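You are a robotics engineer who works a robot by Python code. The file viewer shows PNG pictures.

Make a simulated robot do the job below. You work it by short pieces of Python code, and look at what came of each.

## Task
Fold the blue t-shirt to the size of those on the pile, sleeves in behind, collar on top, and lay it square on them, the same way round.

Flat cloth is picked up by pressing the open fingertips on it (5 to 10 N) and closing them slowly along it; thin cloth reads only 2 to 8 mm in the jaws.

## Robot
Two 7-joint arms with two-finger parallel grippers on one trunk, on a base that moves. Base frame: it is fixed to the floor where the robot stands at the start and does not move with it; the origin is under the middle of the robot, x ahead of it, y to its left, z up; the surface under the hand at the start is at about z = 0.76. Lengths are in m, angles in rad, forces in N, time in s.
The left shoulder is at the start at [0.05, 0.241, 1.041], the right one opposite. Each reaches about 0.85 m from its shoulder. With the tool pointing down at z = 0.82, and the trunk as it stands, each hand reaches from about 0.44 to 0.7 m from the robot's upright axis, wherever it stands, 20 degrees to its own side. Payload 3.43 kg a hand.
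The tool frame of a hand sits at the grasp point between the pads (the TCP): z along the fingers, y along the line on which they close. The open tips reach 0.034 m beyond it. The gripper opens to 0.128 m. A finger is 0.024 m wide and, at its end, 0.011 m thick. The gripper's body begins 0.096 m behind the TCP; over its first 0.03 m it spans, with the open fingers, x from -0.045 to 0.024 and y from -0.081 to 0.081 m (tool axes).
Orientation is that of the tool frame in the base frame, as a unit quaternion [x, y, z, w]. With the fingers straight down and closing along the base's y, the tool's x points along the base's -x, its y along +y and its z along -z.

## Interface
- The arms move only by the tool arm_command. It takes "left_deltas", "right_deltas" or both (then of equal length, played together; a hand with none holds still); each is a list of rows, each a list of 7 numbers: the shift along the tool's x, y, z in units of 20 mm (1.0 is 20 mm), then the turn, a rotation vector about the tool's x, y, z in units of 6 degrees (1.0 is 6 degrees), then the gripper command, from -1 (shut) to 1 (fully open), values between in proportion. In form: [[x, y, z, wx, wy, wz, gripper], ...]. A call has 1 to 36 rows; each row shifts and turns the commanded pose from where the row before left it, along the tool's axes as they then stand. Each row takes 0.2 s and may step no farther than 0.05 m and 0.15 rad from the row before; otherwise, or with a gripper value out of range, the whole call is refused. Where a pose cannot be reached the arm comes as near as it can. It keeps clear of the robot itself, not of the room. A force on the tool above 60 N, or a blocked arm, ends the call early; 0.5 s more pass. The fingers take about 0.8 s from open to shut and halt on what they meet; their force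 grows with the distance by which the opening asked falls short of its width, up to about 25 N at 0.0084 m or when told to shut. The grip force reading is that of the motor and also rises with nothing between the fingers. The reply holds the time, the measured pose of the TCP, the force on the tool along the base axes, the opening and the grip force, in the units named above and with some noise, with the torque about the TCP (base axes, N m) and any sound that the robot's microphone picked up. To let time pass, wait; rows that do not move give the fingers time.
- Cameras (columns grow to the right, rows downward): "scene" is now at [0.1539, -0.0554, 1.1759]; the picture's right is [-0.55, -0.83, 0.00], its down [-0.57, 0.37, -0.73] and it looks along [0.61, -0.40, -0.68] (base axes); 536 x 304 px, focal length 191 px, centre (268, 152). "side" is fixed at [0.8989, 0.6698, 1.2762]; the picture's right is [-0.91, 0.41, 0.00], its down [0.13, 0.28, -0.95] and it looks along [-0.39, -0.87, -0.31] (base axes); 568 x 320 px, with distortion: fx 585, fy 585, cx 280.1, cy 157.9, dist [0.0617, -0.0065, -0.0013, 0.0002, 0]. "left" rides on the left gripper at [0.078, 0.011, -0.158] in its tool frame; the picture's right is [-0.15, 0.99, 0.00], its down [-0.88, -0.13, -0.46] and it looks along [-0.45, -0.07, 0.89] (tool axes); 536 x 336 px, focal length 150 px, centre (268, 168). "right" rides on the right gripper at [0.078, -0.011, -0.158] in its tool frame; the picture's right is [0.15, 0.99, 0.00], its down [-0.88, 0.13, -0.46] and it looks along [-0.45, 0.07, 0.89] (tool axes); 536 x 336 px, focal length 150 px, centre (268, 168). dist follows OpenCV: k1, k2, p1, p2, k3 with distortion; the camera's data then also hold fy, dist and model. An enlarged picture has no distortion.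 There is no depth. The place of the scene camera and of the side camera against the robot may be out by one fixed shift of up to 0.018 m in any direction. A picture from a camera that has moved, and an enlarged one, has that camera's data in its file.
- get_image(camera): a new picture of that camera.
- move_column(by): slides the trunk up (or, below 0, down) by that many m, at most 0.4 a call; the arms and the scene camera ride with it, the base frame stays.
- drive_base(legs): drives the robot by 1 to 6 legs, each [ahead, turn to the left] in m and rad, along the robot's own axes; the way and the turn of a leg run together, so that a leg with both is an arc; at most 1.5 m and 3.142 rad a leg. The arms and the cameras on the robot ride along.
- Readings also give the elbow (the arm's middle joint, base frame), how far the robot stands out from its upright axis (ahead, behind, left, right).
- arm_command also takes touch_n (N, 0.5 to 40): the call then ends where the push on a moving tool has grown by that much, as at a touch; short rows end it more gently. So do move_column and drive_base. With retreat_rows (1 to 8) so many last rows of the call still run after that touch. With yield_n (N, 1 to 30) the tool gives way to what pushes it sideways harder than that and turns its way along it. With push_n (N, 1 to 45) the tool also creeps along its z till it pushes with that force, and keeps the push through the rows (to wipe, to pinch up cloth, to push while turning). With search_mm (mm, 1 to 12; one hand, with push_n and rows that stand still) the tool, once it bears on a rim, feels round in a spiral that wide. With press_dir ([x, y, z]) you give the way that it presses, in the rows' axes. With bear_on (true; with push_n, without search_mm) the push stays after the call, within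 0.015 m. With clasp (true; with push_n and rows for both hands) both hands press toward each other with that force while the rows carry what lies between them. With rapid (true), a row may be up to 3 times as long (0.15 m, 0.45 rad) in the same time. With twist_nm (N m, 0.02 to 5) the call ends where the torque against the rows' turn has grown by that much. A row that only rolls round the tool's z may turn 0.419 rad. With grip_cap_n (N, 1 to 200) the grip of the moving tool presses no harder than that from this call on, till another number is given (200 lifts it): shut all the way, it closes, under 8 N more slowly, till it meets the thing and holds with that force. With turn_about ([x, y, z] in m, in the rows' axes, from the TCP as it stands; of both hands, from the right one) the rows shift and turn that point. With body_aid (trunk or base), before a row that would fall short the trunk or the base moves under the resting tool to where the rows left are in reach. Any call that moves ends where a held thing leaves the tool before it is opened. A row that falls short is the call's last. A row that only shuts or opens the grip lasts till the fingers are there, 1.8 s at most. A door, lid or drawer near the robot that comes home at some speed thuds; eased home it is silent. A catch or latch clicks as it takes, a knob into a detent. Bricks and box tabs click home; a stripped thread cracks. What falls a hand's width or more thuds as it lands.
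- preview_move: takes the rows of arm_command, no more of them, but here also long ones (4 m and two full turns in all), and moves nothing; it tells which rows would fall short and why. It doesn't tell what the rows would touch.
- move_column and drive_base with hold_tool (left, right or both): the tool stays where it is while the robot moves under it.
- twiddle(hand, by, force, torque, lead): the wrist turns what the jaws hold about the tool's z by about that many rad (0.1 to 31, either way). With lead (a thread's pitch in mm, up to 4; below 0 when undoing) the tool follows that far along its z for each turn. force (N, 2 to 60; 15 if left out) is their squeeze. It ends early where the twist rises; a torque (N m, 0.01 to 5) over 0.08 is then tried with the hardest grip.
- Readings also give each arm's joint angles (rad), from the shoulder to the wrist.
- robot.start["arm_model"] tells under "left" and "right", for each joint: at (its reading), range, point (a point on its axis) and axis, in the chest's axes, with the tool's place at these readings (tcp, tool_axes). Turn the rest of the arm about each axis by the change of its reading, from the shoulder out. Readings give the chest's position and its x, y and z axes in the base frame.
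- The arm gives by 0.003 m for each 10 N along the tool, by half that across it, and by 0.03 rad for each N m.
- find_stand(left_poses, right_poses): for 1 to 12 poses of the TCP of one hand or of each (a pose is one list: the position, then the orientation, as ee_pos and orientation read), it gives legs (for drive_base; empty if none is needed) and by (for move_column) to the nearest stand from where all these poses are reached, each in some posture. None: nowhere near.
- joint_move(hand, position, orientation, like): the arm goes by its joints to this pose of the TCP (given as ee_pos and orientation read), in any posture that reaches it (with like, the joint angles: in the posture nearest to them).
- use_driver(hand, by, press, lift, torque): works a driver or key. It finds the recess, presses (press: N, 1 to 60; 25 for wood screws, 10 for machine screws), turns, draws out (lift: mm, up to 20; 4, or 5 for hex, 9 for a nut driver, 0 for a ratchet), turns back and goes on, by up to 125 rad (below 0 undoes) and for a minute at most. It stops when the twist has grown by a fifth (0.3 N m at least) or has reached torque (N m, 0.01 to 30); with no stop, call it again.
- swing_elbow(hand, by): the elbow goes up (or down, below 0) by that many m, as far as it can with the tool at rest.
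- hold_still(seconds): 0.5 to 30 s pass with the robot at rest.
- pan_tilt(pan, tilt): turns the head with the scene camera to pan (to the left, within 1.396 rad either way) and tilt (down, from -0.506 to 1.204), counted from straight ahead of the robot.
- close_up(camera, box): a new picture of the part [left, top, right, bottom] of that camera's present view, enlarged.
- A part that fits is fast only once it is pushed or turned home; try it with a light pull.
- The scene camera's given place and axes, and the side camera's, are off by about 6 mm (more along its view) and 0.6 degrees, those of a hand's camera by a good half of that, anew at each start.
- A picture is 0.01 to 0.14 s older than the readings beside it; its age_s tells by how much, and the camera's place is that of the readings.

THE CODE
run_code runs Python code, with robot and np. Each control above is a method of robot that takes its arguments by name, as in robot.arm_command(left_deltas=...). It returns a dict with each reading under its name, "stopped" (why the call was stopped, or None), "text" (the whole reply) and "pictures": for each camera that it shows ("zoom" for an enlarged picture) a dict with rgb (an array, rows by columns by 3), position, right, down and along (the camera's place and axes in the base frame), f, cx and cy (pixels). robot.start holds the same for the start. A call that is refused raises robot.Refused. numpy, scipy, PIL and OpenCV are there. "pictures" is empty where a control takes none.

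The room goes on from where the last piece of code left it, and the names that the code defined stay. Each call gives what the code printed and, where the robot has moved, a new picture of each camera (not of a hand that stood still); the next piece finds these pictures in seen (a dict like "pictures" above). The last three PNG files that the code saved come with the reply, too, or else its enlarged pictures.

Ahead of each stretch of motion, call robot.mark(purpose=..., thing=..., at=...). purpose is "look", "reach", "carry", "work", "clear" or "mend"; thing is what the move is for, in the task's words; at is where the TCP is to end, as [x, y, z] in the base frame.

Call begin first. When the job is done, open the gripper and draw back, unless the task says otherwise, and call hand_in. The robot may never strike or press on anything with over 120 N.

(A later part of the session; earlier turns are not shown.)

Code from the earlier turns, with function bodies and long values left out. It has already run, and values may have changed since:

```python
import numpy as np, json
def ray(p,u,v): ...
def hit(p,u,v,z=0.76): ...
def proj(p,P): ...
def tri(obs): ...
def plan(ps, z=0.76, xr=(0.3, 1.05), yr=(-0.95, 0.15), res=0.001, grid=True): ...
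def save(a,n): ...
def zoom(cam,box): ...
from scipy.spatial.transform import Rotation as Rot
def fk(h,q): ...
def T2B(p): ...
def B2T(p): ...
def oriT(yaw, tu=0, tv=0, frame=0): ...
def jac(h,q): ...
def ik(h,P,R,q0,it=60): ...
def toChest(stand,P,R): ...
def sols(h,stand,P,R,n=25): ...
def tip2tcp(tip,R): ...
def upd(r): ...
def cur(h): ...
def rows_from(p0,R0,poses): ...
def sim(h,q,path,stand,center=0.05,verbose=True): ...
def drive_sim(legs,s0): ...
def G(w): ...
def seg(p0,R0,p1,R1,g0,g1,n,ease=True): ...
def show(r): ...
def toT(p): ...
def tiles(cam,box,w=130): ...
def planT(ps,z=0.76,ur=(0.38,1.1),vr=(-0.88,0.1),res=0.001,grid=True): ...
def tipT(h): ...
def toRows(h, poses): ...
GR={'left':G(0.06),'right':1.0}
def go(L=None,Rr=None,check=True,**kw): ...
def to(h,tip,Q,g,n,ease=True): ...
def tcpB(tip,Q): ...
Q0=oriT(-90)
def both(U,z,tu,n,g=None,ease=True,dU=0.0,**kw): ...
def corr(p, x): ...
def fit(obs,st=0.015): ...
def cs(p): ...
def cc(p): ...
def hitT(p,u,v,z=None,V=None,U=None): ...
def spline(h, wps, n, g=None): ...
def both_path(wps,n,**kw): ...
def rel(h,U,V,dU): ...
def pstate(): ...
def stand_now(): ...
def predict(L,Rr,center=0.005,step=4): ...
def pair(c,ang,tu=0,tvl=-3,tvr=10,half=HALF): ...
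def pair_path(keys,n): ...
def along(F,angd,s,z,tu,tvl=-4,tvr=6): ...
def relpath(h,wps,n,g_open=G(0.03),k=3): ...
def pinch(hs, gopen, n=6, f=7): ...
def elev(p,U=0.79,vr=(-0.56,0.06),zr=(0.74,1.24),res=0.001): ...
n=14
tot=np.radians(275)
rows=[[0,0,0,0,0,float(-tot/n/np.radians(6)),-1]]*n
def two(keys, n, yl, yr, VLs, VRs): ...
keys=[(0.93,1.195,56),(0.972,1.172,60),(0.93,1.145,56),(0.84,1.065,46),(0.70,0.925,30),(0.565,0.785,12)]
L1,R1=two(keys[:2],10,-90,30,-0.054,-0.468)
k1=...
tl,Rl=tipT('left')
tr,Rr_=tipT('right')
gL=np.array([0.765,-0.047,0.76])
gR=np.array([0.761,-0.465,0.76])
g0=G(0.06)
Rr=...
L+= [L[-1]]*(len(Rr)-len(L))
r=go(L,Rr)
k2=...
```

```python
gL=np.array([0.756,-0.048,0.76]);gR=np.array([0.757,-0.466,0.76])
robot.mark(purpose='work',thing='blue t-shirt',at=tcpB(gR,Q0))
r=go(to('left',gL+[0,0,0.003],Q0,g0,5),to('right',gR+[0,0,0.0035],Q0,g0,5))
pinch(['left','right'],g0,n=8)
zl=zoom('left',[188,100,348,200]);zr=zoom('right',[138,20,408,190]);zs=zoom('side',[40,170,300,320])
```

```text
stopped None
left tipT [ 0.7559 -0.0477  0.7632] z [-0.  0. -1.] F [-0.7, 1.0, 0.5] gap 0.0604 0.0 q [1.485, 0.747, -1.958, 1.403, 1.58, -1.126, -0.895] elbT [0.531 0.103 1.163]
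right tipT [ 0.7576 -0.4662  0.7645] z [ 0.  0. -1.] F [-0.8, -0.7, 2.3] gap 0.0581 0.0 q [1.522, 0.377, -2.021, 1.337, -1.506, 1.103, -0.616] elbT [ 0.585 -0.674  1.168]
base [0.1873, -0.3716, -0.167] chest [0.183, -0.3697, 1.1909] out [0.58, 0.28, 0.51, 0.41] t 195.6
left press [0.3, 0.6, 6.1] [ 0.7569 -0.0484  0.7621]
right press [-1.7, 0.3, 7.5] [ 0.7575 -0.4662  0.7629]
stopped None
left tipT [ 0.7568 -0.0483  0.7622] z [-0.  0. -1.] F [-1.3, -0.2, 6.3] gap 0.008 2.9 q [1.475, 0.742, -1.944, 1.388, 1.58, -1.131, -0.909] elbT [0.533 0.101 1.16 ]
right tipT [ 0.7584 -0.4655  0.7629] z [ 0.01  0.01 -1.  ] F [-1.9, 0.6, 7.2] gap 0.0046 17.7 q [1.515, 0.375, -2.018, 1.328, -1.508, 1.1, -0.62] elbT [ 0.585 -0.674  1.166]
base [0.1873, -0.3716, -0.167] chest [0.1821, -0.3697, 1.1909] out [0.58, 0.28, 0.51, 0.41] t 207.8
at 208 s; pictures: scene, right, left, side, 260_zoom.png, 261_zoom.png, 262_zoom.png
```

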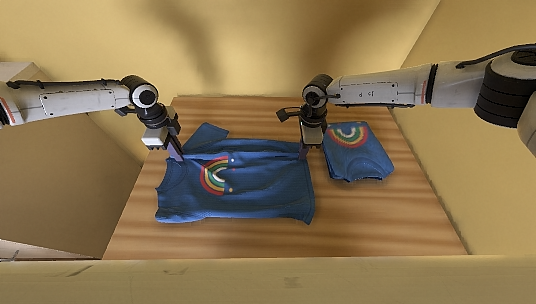

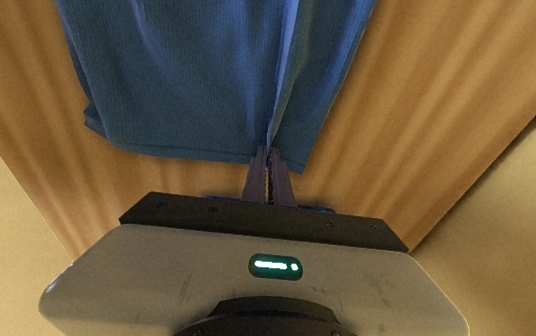

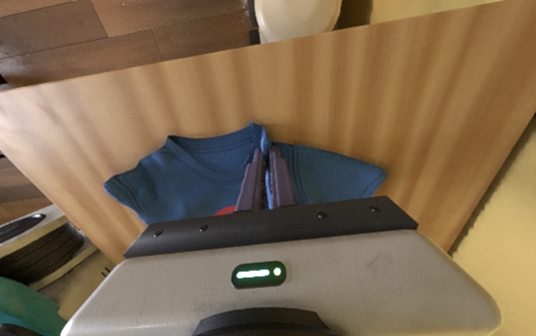

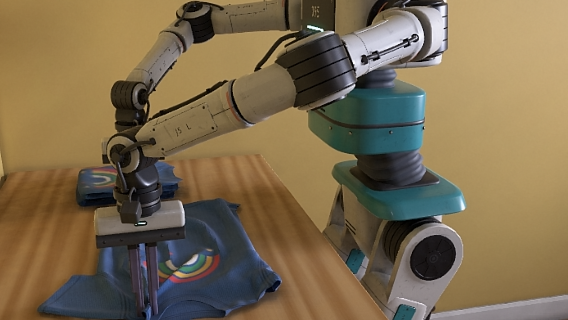

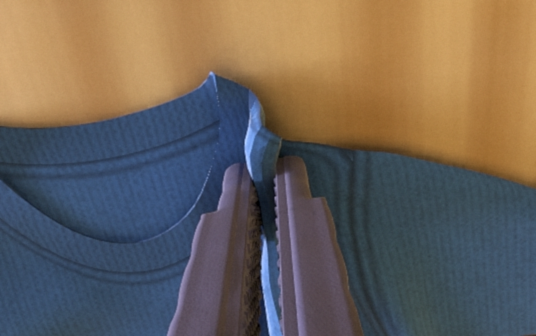

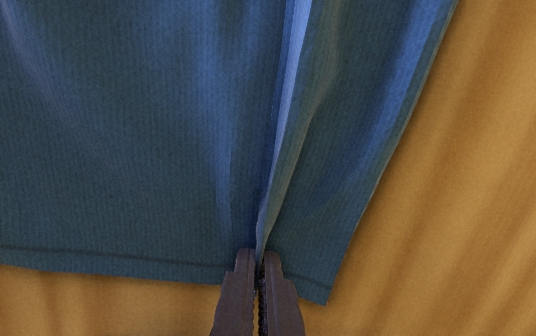

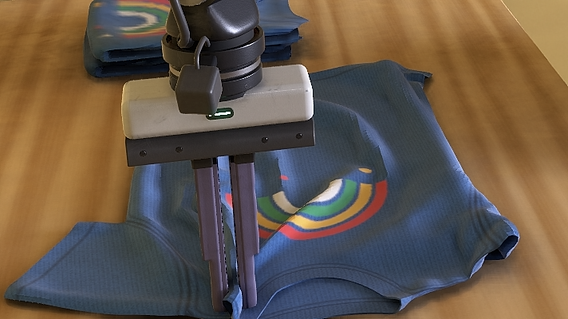

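```python
VL,VR=-0.046,-0.467
robot.mark(purpose='work',thing='blue t-shirt',at=tcpB([0.85,VR,1.135],oriT(-90,40)))
r=both_path([(0.755,0.87,4),(0.77,1.02,18),(0.82,1.14,36)],20)
k1=zoom('scene',[90,20,360,173]);k2=zoom('side',[20,20,230,300])
save(elev(cc(k1),U=0.82),'a.png');save(k1['rgb'],'b.png');save(k2['rgb'],'c.png')
```

```text
stopped None
left tipT [ 0.8196 -0.045   1.1367] z [ 0.59 -0.   -0.81] F [-0.2, -0.2, 0.2] gap 0.0038 24.0 q [2.082, 1.009, -1.688, 1.822, 1.45, -1.377, -0.735] elbT [0.452 0.158 1.277]
right tipT [ 0.8204 -0.4648  1.138 ] z [ 0.59 -0.   -0.81] F [-2.6, 0.3, -0.6] gap 0.0046 17.8 q [2.173, 0.569, -1.801, 1.751, -1.639, 1.337, -0.38] elbT [ 0.517 -0.727  1.34 ]
base [0.1873, -0.3716, -0.167] chest [0.1831, -0.3697, 1.1905] out [0.59, 0.28, 0.56, 0.46] t 212.2
at 213 s; pictures: scene, right, left, side, a.png, b.png, c.png
```

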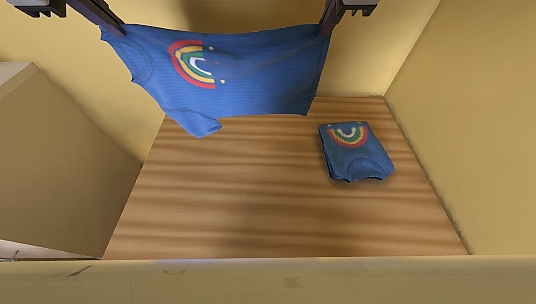

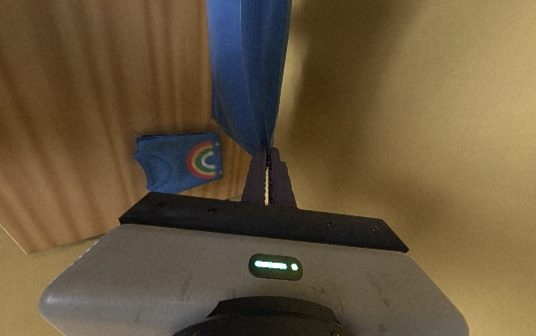

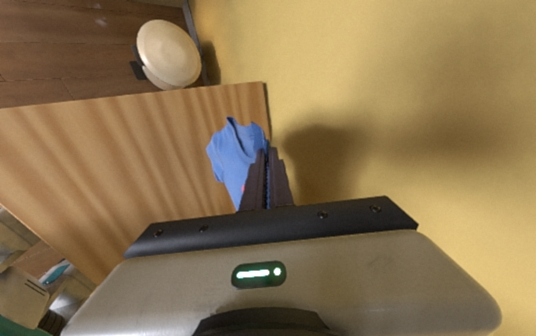

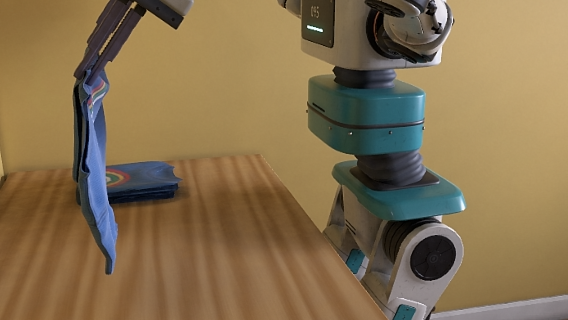

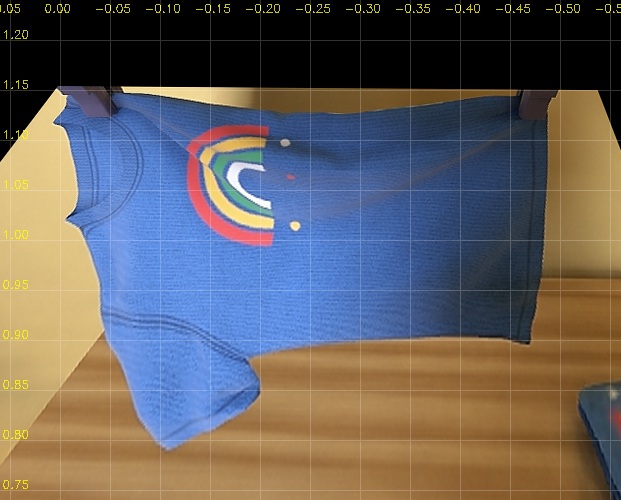

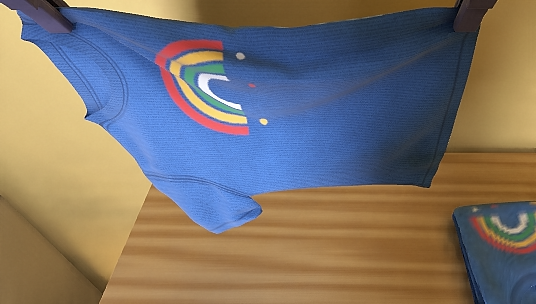

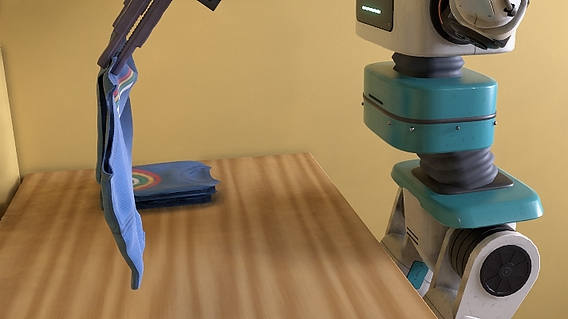

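```python
r=upd(robot.drive_base(legs=[[-0.05,0.0]]))
VL,VR=-0.035,-0.469
r=both(0.865,1.135,46,8)
k1=zoom('scene',[100,20,360,168]);k2=zoom('side',[0,20,210,300]);k3=zoom('right',[188,0,348,160])
save(elev(cc(k1),U=0.865),'a.png');save(k2['rgb'],'b.png');save(k3['rgb'],'c.png')
```

```text
stopped None
left tipT [ 0.8652 -0.0346  1.1341] z [ 0.72 -0.   -0.7 ] F [0.2, -1.8, -1.9] gap 0.0038 23.5 q [1.972, 0.913, -1.716, 1.602, 1.288, -1.129, -0.796] elbT [0.433 0.139 1.268]
right tipT [ 0.8657 -0.4686  1.1343] z [ 0.72 -0.   -0.69] F [-2.4, 0.9, 1.7] gap 0.0046 17.6 q [2.059, 0.501, -1.843, 1.553, -1.862, 1.155, -0.424] elbT [ 0.491 -0.709  1.318]
base [0.1347, -0.3629, -0.169] chest [0.1335, -0.3613, 1.1902] out [0.68, 0.28, 0.54, 0.44] t 216.9
at 217 s; pictures: scene, right, left, side, a.png, b.png, c.png
```

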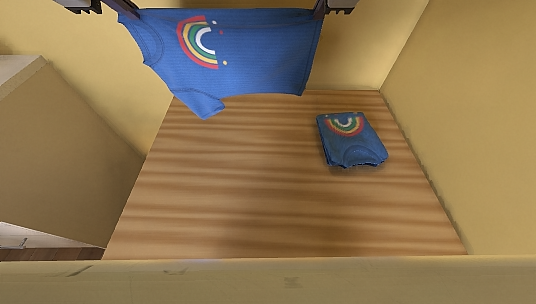

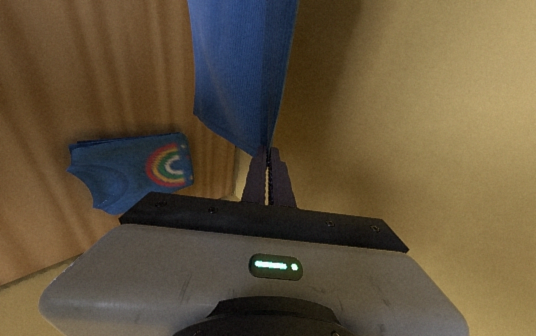

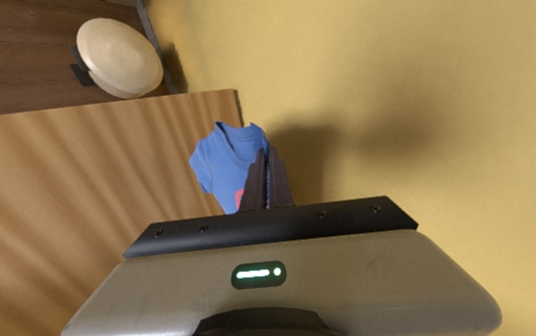

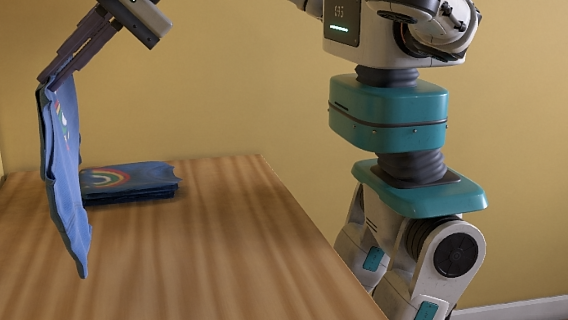

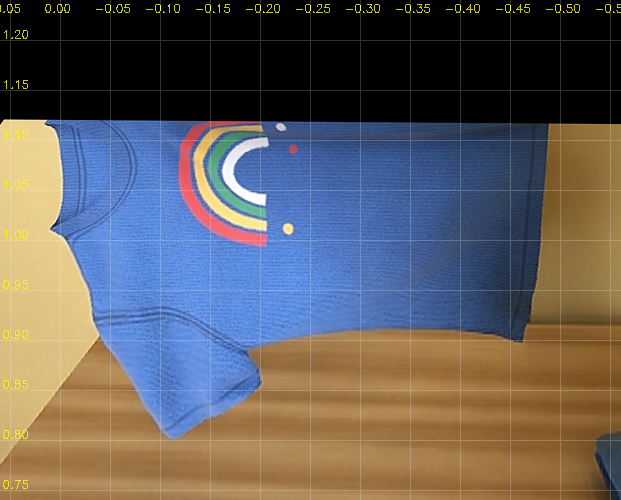

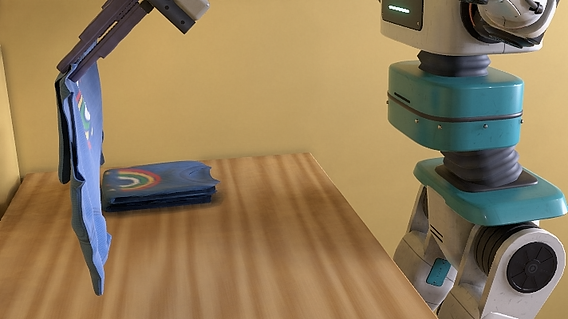

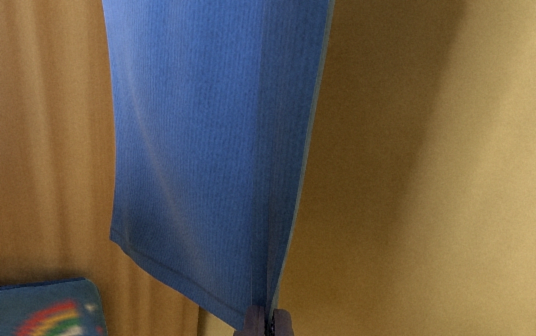

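```python
robot.mark(purpose='work',thing='blue t-shirt',at=tcpB([0.52,VR,0.775],oriT(-90,24)))
def path_keys(keys,n):
    return (spline('left',[([k[0],VL,k[1]],oriT(-90,k[2])) for k in keys],n),spline('right',[([k[0],VR,k[1]],oriT(-90,k[2])) for k in keys],n))
L,Rr=path_keys([(0.905,1.122,52),(0.86,1.10,49),(0.785,1.035,42),(0.66,0.91,33),(0.575,0.822,27),(0.522,0.777,24)],34)
predict(L,Rr,center=0.004,step=9)
r=go(L,Rr)
if r:
    k1=zoom('scene',[130,105,350,240]);k2=zoom('side',[50,170,330,320])
    save(planT(cc(k1),z=0.765,ur=(0.45,0.92),vr=(-0.58,0.06),res=0.0008),'a.png');save(k2['rgb'],'b.png')
```

```text
left 8 True True [ 1.9   1.03 -1.74  1.81  1.14 -1.08 -0.65] [0.41 0.16 1.24]
left 17 True True [ 1.76  1.26 -1.84  2.21  1.01 -1.13 -0.47] [0.36 0.2  1.21]
left 26 True True [ 1.49  1.39 -2.    2.41  0.67 -1.07 -0.27] [0.32 0.21 1.18]
left 33 True True [ 1.29  1.41 -2.09  2.45  0.42 -1.03 -0.14] [0.3  0.21 1.16]
right 8 True True [ 2.01  0.57 -1.89  1.76 -2.02  1.15 -0.23] [ 0.49 -0.73  1.3 ]
right 17 True True [ 1.88  0.66 -1.96  2.15 -2.14  1.25  0.07] [ 0.49 -0.75  1.26]
right 26 True True [ 1.62  0.62 -2.11  2.35 -2.41  1.33  0.37] [ 0.5  -0.74  1.19]
right 33 True True [ 1.42  0.57 -2.19  2.39 -2.59  1.4   0.5 ] [ 0.5  -0.73  1.14]
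stopped None
left tipT [ 0.5227 -0.0356  0.7763] z [ 0.41  0.   -0.91] F [0.4, -0.5, -0.9] gap 0.0038 23.4 q [1.351, 1.389, -2.161, 2.445, 0.408, -1.033, -0.113] elbT [0.311 0.208 1.164]
right tipT [ 0.5214 -0.469   0.7772] z [ 0.41  0.   -0.91] F [0.0, 0.6, 2.2] gap 0.0042 17.6 q [1.48, 0.534, -2.255, 2.389, -2.585, 1.367, 0.56] elbT [ 0.513 -0.721  1.154]
base [0.1347, -0.3629, -0.169] chest [0.1335, -0.3613, 1.1909] out [0.39, 0.28, 0.61, 0.46] t 225.2
at 225 s; pictures: scene, right, left, side, a.png, b.png
```

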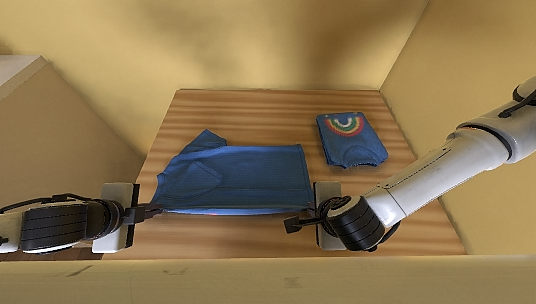

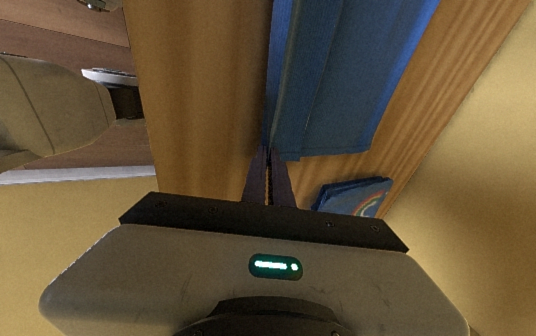

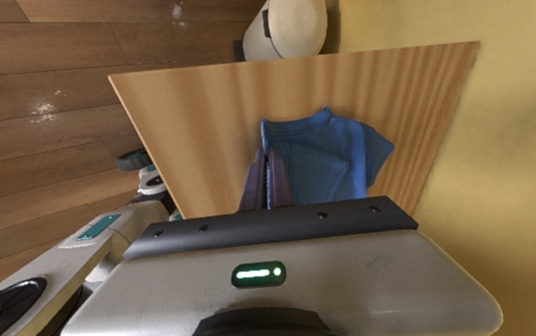

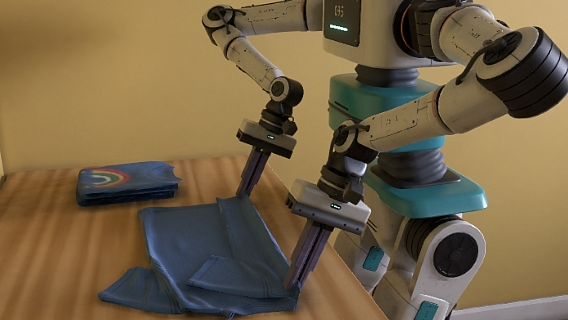

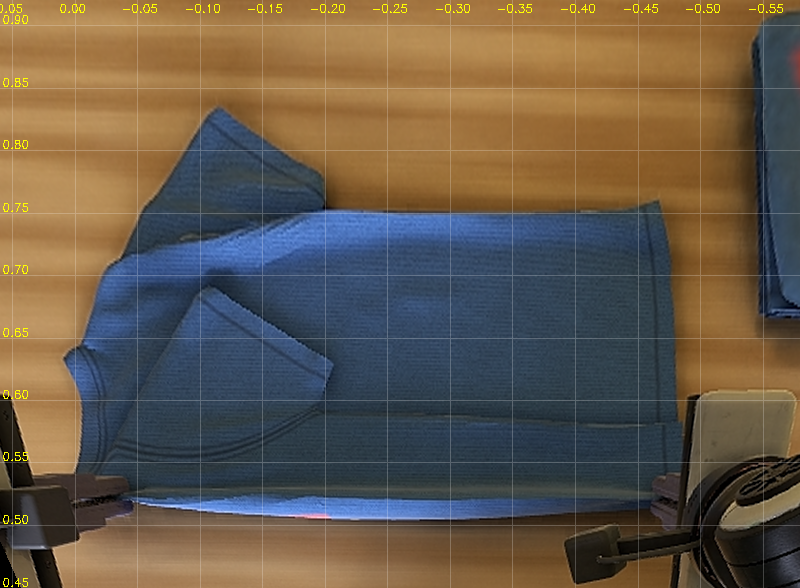

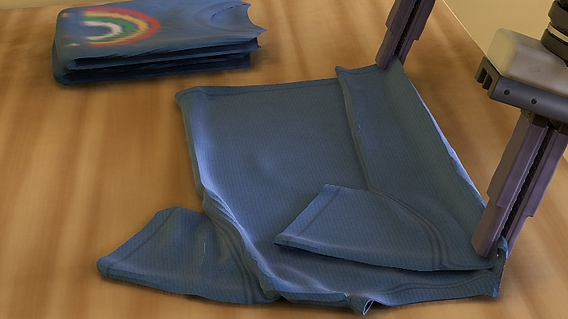

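```python
g1=G(0.022);g4=G(0.044)
def rel2(h,V,tgt):
    t,R=tipT(h);U=t[0]
    a=seg(t,R,np.array([U-0.004,V,0.777]),oriT(-90,23),-1,g1,3,False)
    old=GR[h];GR[h]=g1
    b=spline(h,[([U-0.022,V,0.776],oriT(-90,19)),([U-0.040,V,0.781],oriT(-90,14)),([U-0.046,V,0.81],oriT(-90,10)),([U-0.01,V,0.86],oriT(-90,5)),(np.array(tgt)+[-0.06,0,0.09],Q0,g4),(np.array(tgt)+[0,0,0.04],Q0,g4)],26)
    GR[h]=old
    return a+b[1:]
sL=np.array([0.805,-0.122,0.76]);sR=np.array([0.738,-0.452,0.76])
robot.mark(purpose='reach',thing='blue t-shirt',at=tcpB(sR,Q0))
r=go(rel2('left',VL,sL),rel2('right',VR,sR))
if r:
    zl=zoom('left',[148,60,388,210]);zr=zoom('right',[148,50,388,200]);k2=zoom('side',[80,190,310,320])
    save(np.hstack([planT(zl,z=0.764,ur=(0.62,0.88),vr=(-0.2,0.03),res=0.0005),planT(zr,z=0.764,ur=(0.56,0.82),vr=(-0.52,-0.32),res=0.0005)]),'a.png');save(k2['rgb'],'b.png')
    k3=zoom('side',[120,195,200,240]);save(k3['rgb'],'c.png')
```

```text
stopped None
left tipT [ 0.8055 -0.1209  0.8003] z [ 0. -0. -1.] F [0.2, 0.0, 0.3] gap 0.0422 0.0 q [1.436, 0.347, -1.765, 0.81, 1.648, -1.307, -1.101] elbT [ 0.537 -0.006  1.146]
right tipT [ 0.7386 -0.4528  0.7995] z [-0.  0. -1.] F [-1.5, 0.2, 2.3] gap 0.0433 0.1 q [1.532, 0.316, -1.925, 1.192, -1.461, 1.216, -0.705] elbT [ 0.54  -0.655  1.171]
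base [0.1347, -0.3629, -0.169] chest [0.1334, -0.3613, 1.1897] out [0.68, 0.28, 0.39, 0.39] t 231.4
at 231 s; pictures: scene, right, left, side, a.png, b.png, c.png
```

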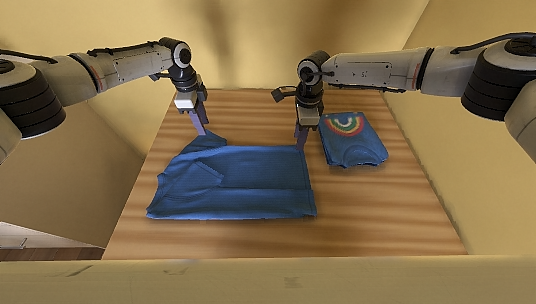

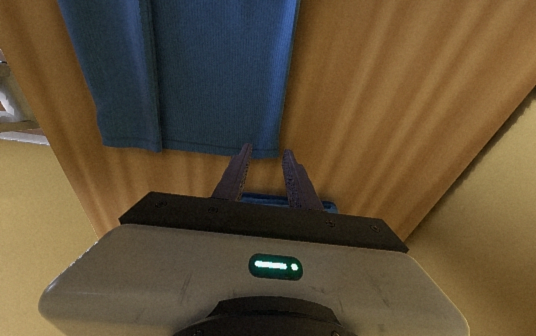

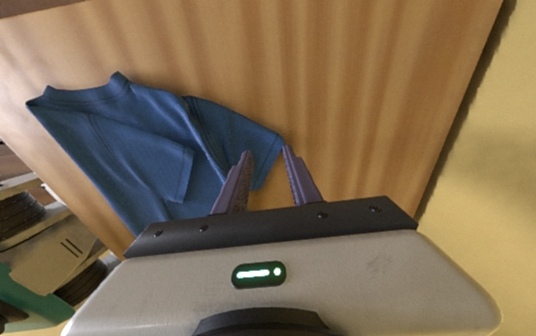

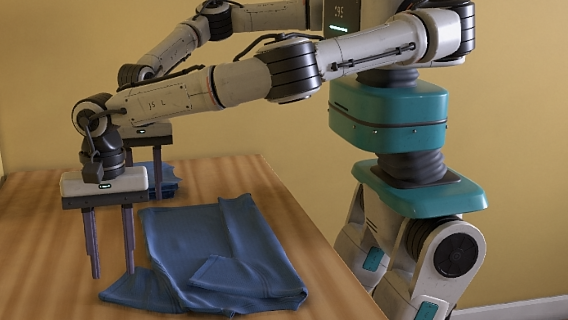

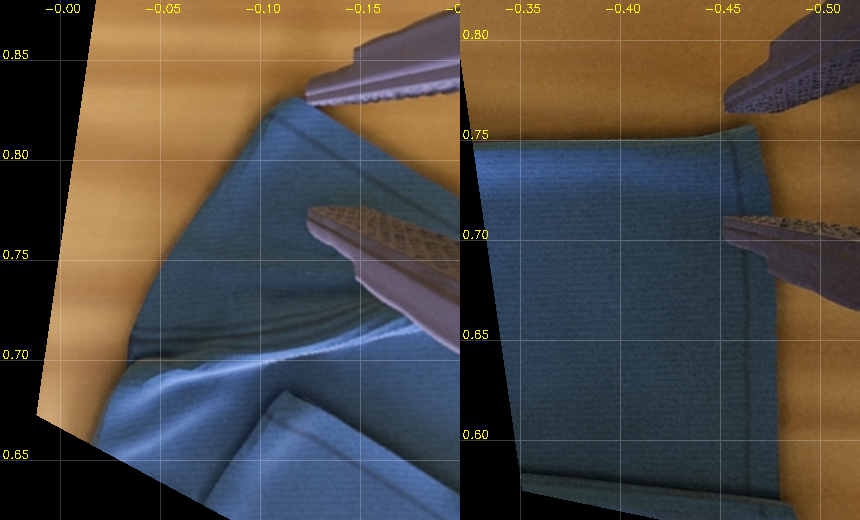

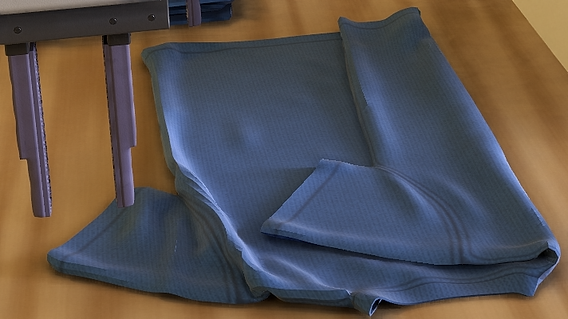

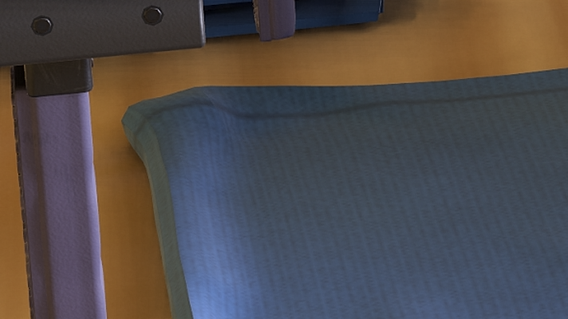

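```python
k1=zoom('scene',[135,110,345,235]);P3=planT(cc(k1),z=0.766,ur=(0.44,0.86),vr=(-0.55,0.06),res=0.0008)
sL=np.array([0.803,-0.122,0.76]);sR=np.array([0.7385,-0.456,0.76])
robot.mark(purpose='work',thing='blue t-shirt',at=tcpB(sR,Q0))
r=go(to('left',sL+[0,0,0.003],Q0,g4,5),to('right',sR+[0,0,0.0035],Q0,G(0.047),5))
pinch(['left','right'],G(0.045),n=6)
zl=zoom('left',[188,100,348,200]);zr=zoom('right',[188,100,348,200])
save(P3,'a.png');save(np.hstack([zl['rgb'],zr['rgb']]),'b.png')
```

```text
stopped None
left tipT [ 0.8024 -0.1221  0.7634] z [ 0. -0. -1.] F [-0.1, 0.4, 1.1] gap 0.0422 0.0 q [1.379, 0.312, -1.801, 0.749, 1.66, -1.236, -1.122] elbT [ 0.536 -0.017  1.129]
right tipT [ 0.7384 -0.456   0.764 ] z [-0.  0. -1.] F [0.2, 0.2, 1.7] gap 0.0464 0.1 q [1.463, 0.295, -1.943, 1.134, -1.489, 1.162, -0.737] elbT [ 0.539 -0.649  1.152]
base [0.1347, -0.3629, -0.169] chest [0.1334, -0.3614, 1.1914] out [0.68, 0.28, 0.38, 0.39] t 232.8
left press [-1.8, 2.6, 7.5] [ 0.8031 -0.122   0.762 ]
right press [-0.9, 0.3, 7.3] [ 0.738  -0.4559  0.7625]
stopped None
left tipT [ 0.8032 -0.1223  0.762 ] z [ 0.01  0.   -1.  ] F [-0.7, 1.1, 7.7] gap 0.0034 22.7 q [1.372, 0.305, -1.798, 0.737, 1.649, -1.234, -1.124] elbT [ 0.537 -0.02   1.128]
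right tipT [ 0.738  -0.4554  0.7627] z [-0.  0. -1.] F [-0.5, 0.6, 6.4] gap 0.0038 18.4 q [1.457, 0.293, -1.941, 1.127, -1.489, 1.159, -0.74] elbT [ 0.539 -0.648  1.15 ]
base [0.1347, -0.3629, -0.169] chest [0.1323, -0.3612, 1.1914] out [0.68, 0.28, 0.38, 0.39] t 238.7
at 239 s; pictures: scene, right, left, side, a.png, b.png
```

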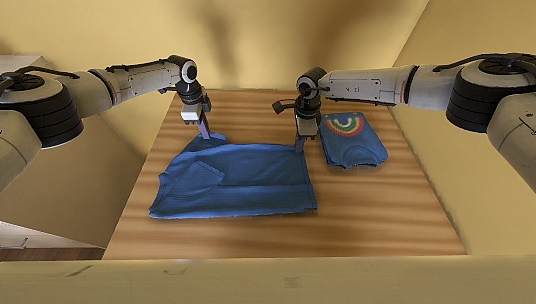

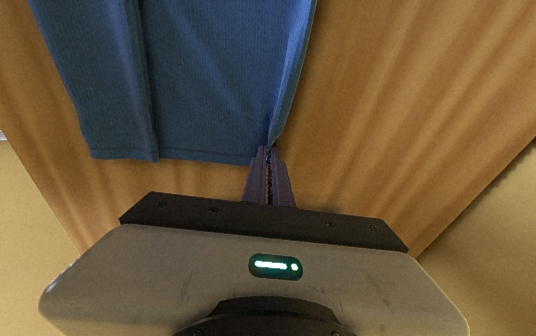

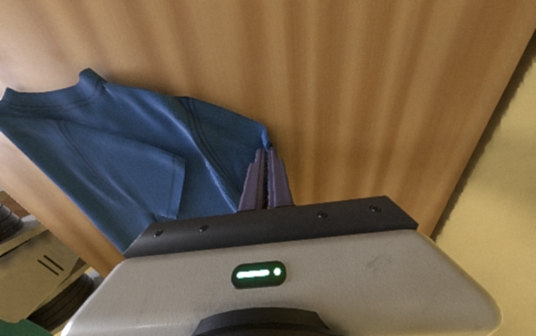

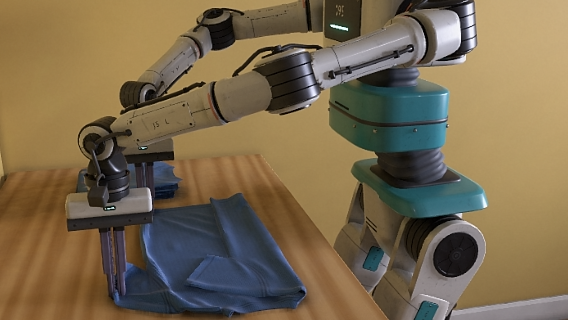

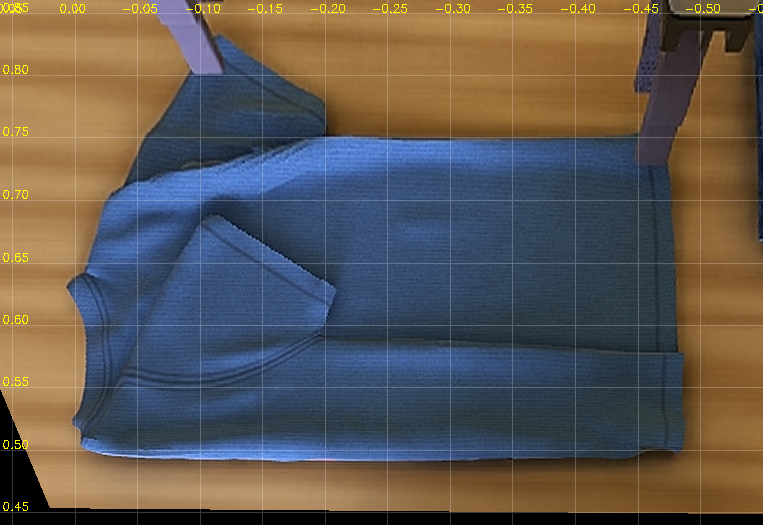

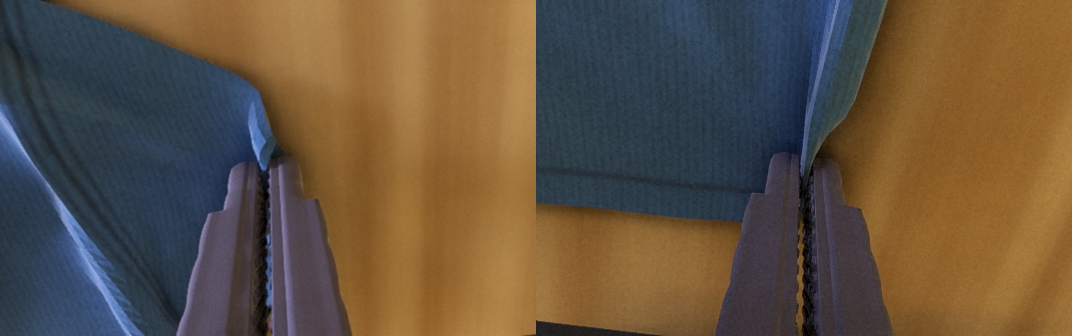

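```python
L=spline('left',[([0.80,-0.122,0.80],oriT(-90,4)),([0.775,-0.122,0.855],oriT(-90,12)),([0.705,-0.122,0.895],oriT(-90,24))],14)
Rr=spline('right',[([0.735,-0.457,0.778],oriT(-90,6)),([0.722,-0.458,0.795],oriT(-90,16)),([0.70,-0.459,0.805],oriT(-90,28))],14)
robot.mark(purpose='work',thing='blue t-shirt',at=tcpB([0.665,-0.459,0.778],oriT(-90,42)))
r=go(L,Rr)
k1=zoom('scene',[135,110,345,235]);k2=zoom('side',[80,170,330,320])
save(planT(cc(k1),z=0.766,ur=(0.44,0.86),vr=(-0.55,0.06),res=0.0008),'a.png');save(k2['rgb'],'b.png')
```

```text
stopped None
left tipT [ 0.7058 -0.1212  0.8913] z [ 0.4  -0.01 -0.92] F [0.5, 0.6, -1.3] gap 0.0034 21.7 q [1.677, 0.888, -1.874, 2.009, 1.145, -1.178, -0.332] elbT [0.452 0.134 1.208]
right tipT [ 0.7    -0.4587  0.8013] z [ 0.47  0.   -0.88] F [0.3, -1.0, 1.4] gap 0.0034 18.1 q [1.597, 0.517, -2.117, 1.916, -2.307, 1.065, 0.14] elbT [ 0.518 -0.714  1.188]
base [0.1347, -0.3629, -0.169] chest [0.1335, -0.3614, 1.1913] out [0.53, 0.28, 0.54, 0.45] t 242.0
at 242 s; pictures: scene, right, left, side, a.png, b.png
```

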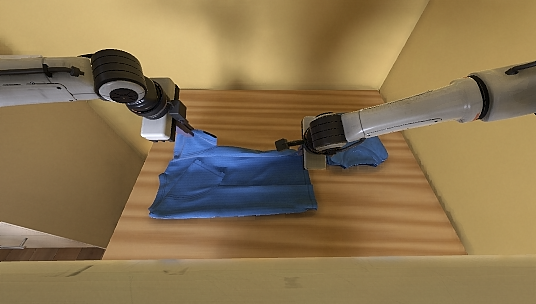

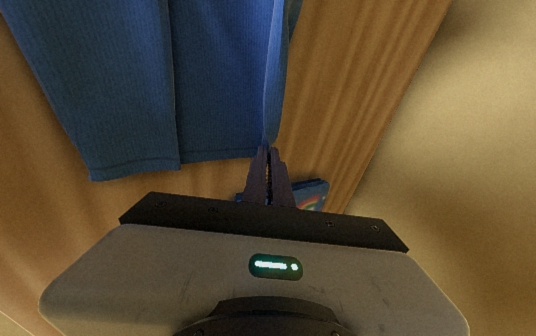

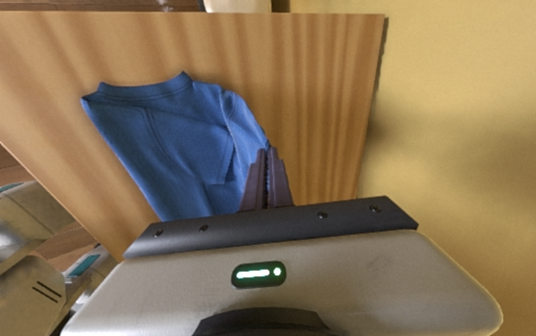

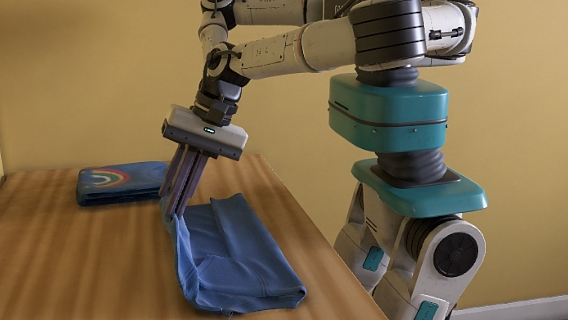

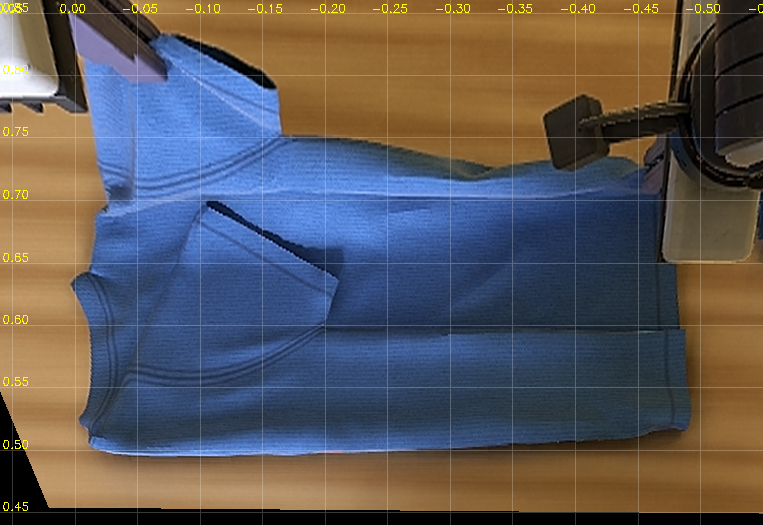

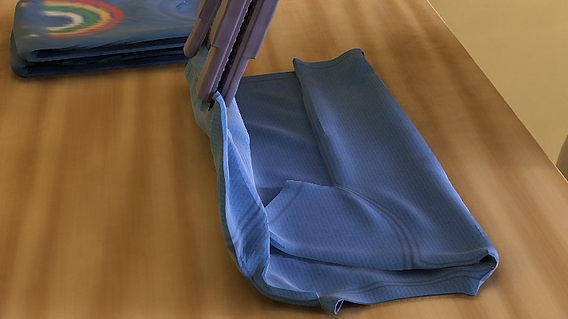

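```python
L=spline('left',[([0.645,-0.123,0.865],oriT(-90,32)),([0.595,-0.124,0.818],oriT(-90,39)),([0.572,-0.125,0.788],oriT(-90,42))],14)
Rr=spline('right',[([0.688,-0.460,0.798],oriT(-90,35)),([0.676,-0.461,0.788],oriT(-90,41)),([0.668,-0.461,0.779],oriT(-90,44))],14)
r=go(L,Rr)
k1=zoom('scene',[135,110,345,235]);k2=zoom('side',[110,170,350,320]);zr=zoom('right',[88,0,368,190])
save(planT(cc(k1),z=0.77,ur=(0.44,0.80),vr=(-0.55,0.06),res=0.0008),'a.png');save(k2['rgb'],'b.png');save(zr['rgb'],'c.png')
```

```text
stopped None
left tipT [ 0.5713 -0.1246  0.7881] z [ 0.67  0.   -0.74] F [0.5, -0.6, -1.1] gap 0.0034 22.1 q [1.189, 0.953, -2.171, 2.419, -0.049, -1.401, 0.34] elbT [0.417 0.149 1.108]
right tipT [ 0.6677 -0.4615  0.7793] z [ 0.69 -0.   -0.72] F [-0.4, -0.6, 2.3] gap 0.0034 18.4 q [1.485, 0.45, -2.306, 2.079, -2.859, 1.3, 0.599] elbT [ 0.523 -0.698  1.153]
base [0.1347, -0.3629, -0.169] chest [0.1334, -0.3614, 1.191] out [0.49, 0.28, 0.55, 0.43] t 245.6
at 246 s; pictures: scene, right, left, side, a.png, b.png, c.png
```

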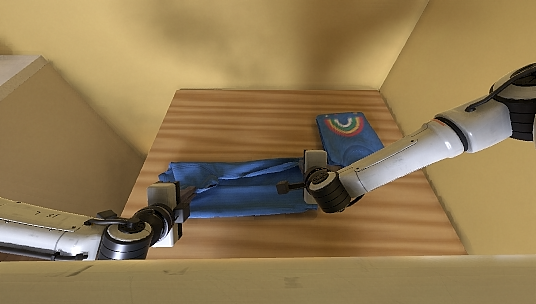

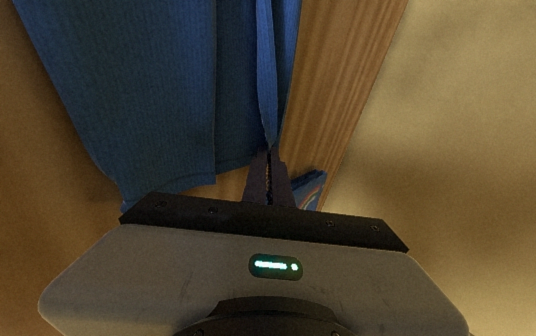

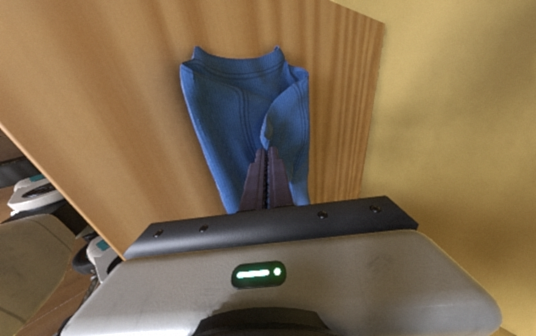

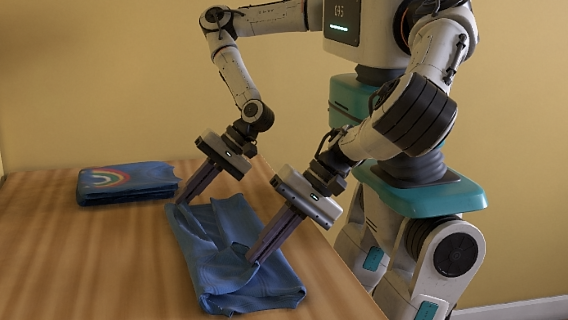

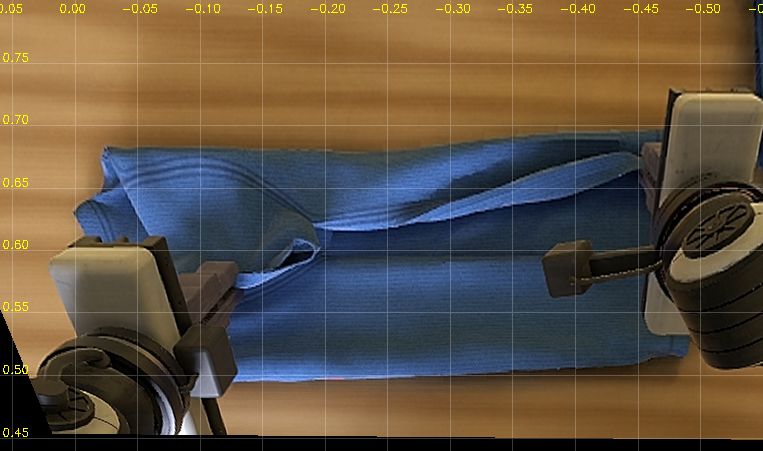

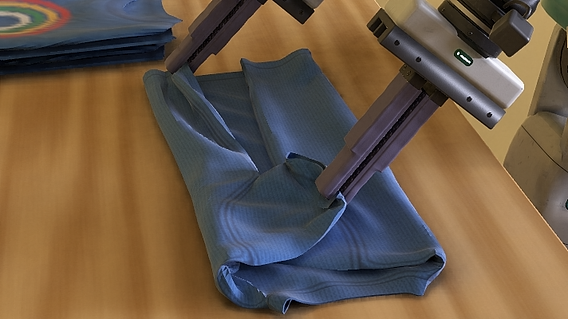

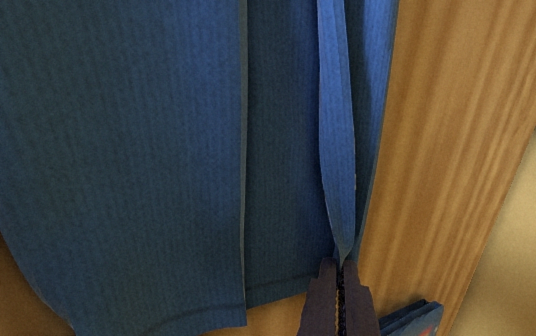

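```python
def rel3(h,zlow,wipe,end,n=16):
    t,R=tipT(h);U,V=t[:2]
    a=seg(t,R,np.array([U-0.004,V,zlow+0.004]),oriT(-90,37),-1,g1,3,False)
    old=GR[h];GR[h]=g1
    b=spline(h,[([U-0.5*wipe,V,zlow+0.001],oriT(-90,28)),([U-wipe,V,zlow+0.002],oriT(-90,20)),([U-wipe-0.008,V,zlow+0.03],oriT(-90,14)),end],n)
    GR[h]=old
    return a+b[1:]
robot.mark(purpose='clear',thing='blue t-shirt',at=tcpB([0.62,-0.46,0.87],oriT(-105,5)))
L=rel3('left',0.788,0.05,([0.52,-0.16,0.875],oriT(-75,8)));Rr=rel3('right',0.780,0.055,([0.625,-0.462,0.87],oriT(-105,5)))
r=go(L,Rr)
if r:
    k1=zoom('scene',[135,120,345,240]);k2=zoom('side',[130,180,340,320]);zr=zoom('right',[128,0,408,190])
    save(planT(cc(k1),z=0.77,ur=(0.44,0.76),vr=(-0.55,0.06),res=0.0008),'a.png');save(k2['rgb'],'b.png');save(zr['rgb'],'c.png')
```

```text
stopped None
left tipT [ 0.5204 -0.16    0.8741] z [ 0.15 -0.   -0.99] F [0.7, 1.0, -0.5] gap 0.0224 0.1 q [1.599, 0.888, -1.831, 2.417, 1.255, -1.398, 0.26] elbT [0.453 0.135 1.195]
right tipT [ 0.6254 -0.4616  0.8701] z [ 0.09  0.   -1.  ] F [-0.7, 1.2, 1.3] gap 0.0224 0.1 q [1.81, 0.557, -2.039, 1.92, -1.578, 1.162, 0.023] elbT [ 0.508 -0.725  1.25 ]
base [0.1347, -0.3629, -0.169] chest [0.1334, -0.3614, 1.1943] out [0.49, 0.28, 0.53, 0.46] t 249.9
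at 250 s; pictures: scene, right, left, side, a.png, b.png, c.png
```

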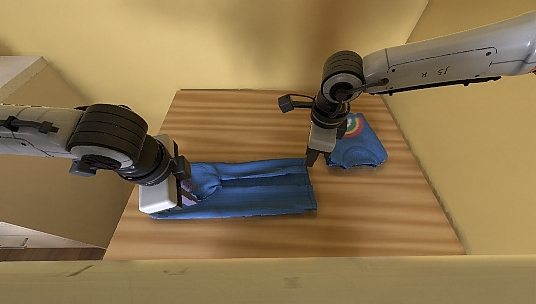

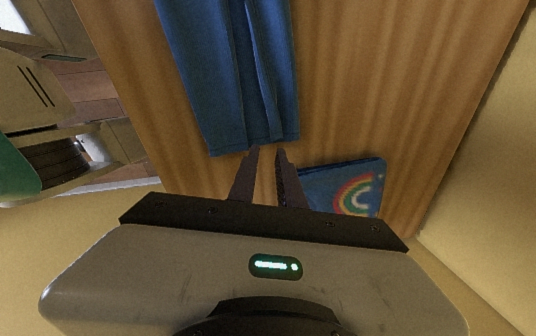

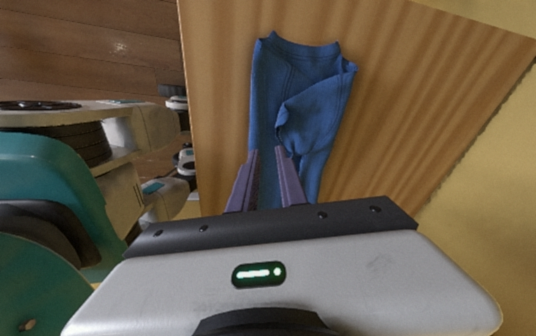

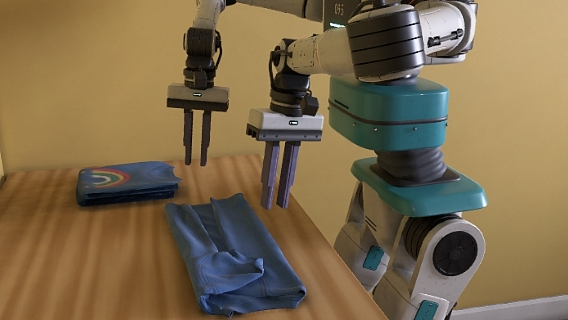

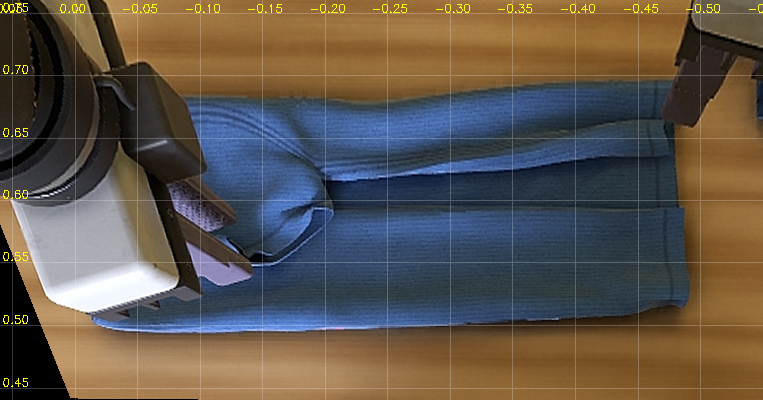

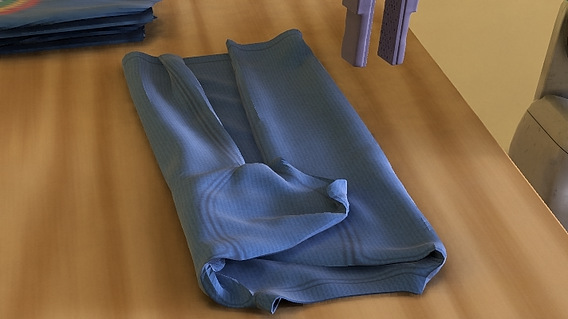

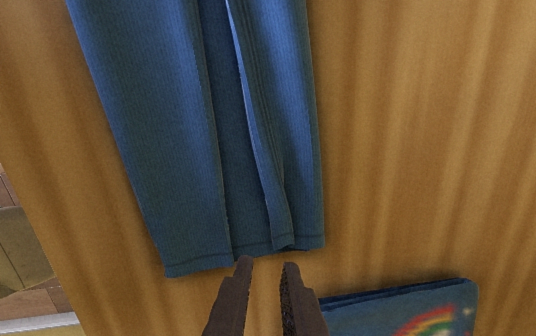

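```python
hL=np.array([0.538,-0.451,0.764]);hR=np.array([0.672,-0.446,0.764])
QhL=oriT(0,8,0,2);QhR=oriT(-180,-4,0,2);g5=G(0.044)
robot.mark(purpose='reach',thing='blue t-shirt',at=tcpB(hR,QhR))
L=spline('left',[([0.525,-0.30,0.87],oriT(-25,8),g5),(hL+[0,0.01,0.07],QhL,g5),(hL+[0,0,0.028],QhL,g5)],20)
Rr=spline('right',[([0.668,-0.455,0.86],oriT(-165,-2),g5),(hR+[0,0,0.06],QhR,g5),(hR+[0,0,0.028],QhR,g5)],20)
predict(L,Rr,center=0.004,step=7)
r=go(L,Rr)
if r:
    zl=zoom('left',[168,70,368,200]);zr=zoom('right',[168,70,368,200]);k1=zoom('scene',[135,140,255,230])
    save(np.hstack([planT(zl,z=0.767,ur=(0.48,0.62),vr=(-0.52,-0.38),res=0.0004),planT(zr,z=0.767,ur=(0.59,0.73),vr=(-0.52,-0.38),res=0.0004)[:350]]),'a.png')
    save(planT(cc(k1),z=0.77,ur=(0.46,0.72),vr=(-0.26,0.05),res=0.0005),'b.png')
```

```text
left 6 True True [ 1.52  0.54 -1.73  2.27  1.27 -1.49  1.03] [0.52 0.05 1.18]
left 13 True True [ 1.41  0.01 -1.67  1.8   1.25 -1.55  1.68] [ 0.55 -0.11  1.14]
left 19 True True [ 1.29 -0.14 -1.75  1.56  1.15 -1.46  1.8 ] [ 0.53 -0.16  1.11]
right 6 True True [ 1.77  0.5  -2.    1.76 -1.5   1.22  0.35] [ 0.52 -0.71  1.24]
right 13 True True [ 1.71  0.45 -1.98  1.57 -1.4   1.25  0.82] [ 0.53 -0.69  1.23]
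right 19 True True [ 1.57  0.37 -2.    1.43 -1.44  1.18  0.98] [ 0.54 -0.67  1.19]
stopped None
left tipT [ 0.5369 -0.4502  0.791 ] z [ 0.13  0.01 -0.99] F [-0.1, 0.0, 0.7] gap 0.0422 0.1 q [1.316, -0.143, -1.765, 1.559, 1.187, -1.449, 1.801] elbT [ 0.534 -0.158  1.11 ]
right tipT [ 0.6719 -0.4465  0.7913] z [-0.07 -0.01 -1.  ] F [-0.4, -0.5, 0.5] gap 0.0445 0.1 q [1.625, 0.347, -2.082, 1.436, -1.382, 1.131, 0.977] elbT [ 0.538 -0.665  1.197]
base [0.1347, -0.3629, -0.169] chest [0.1334, -0.3614, 1.1905] out [0.6, 0.28, 0.3, 0.4] t 254.3
at 254 s; pictures: scene, right, left, side, a.png, b.png
```

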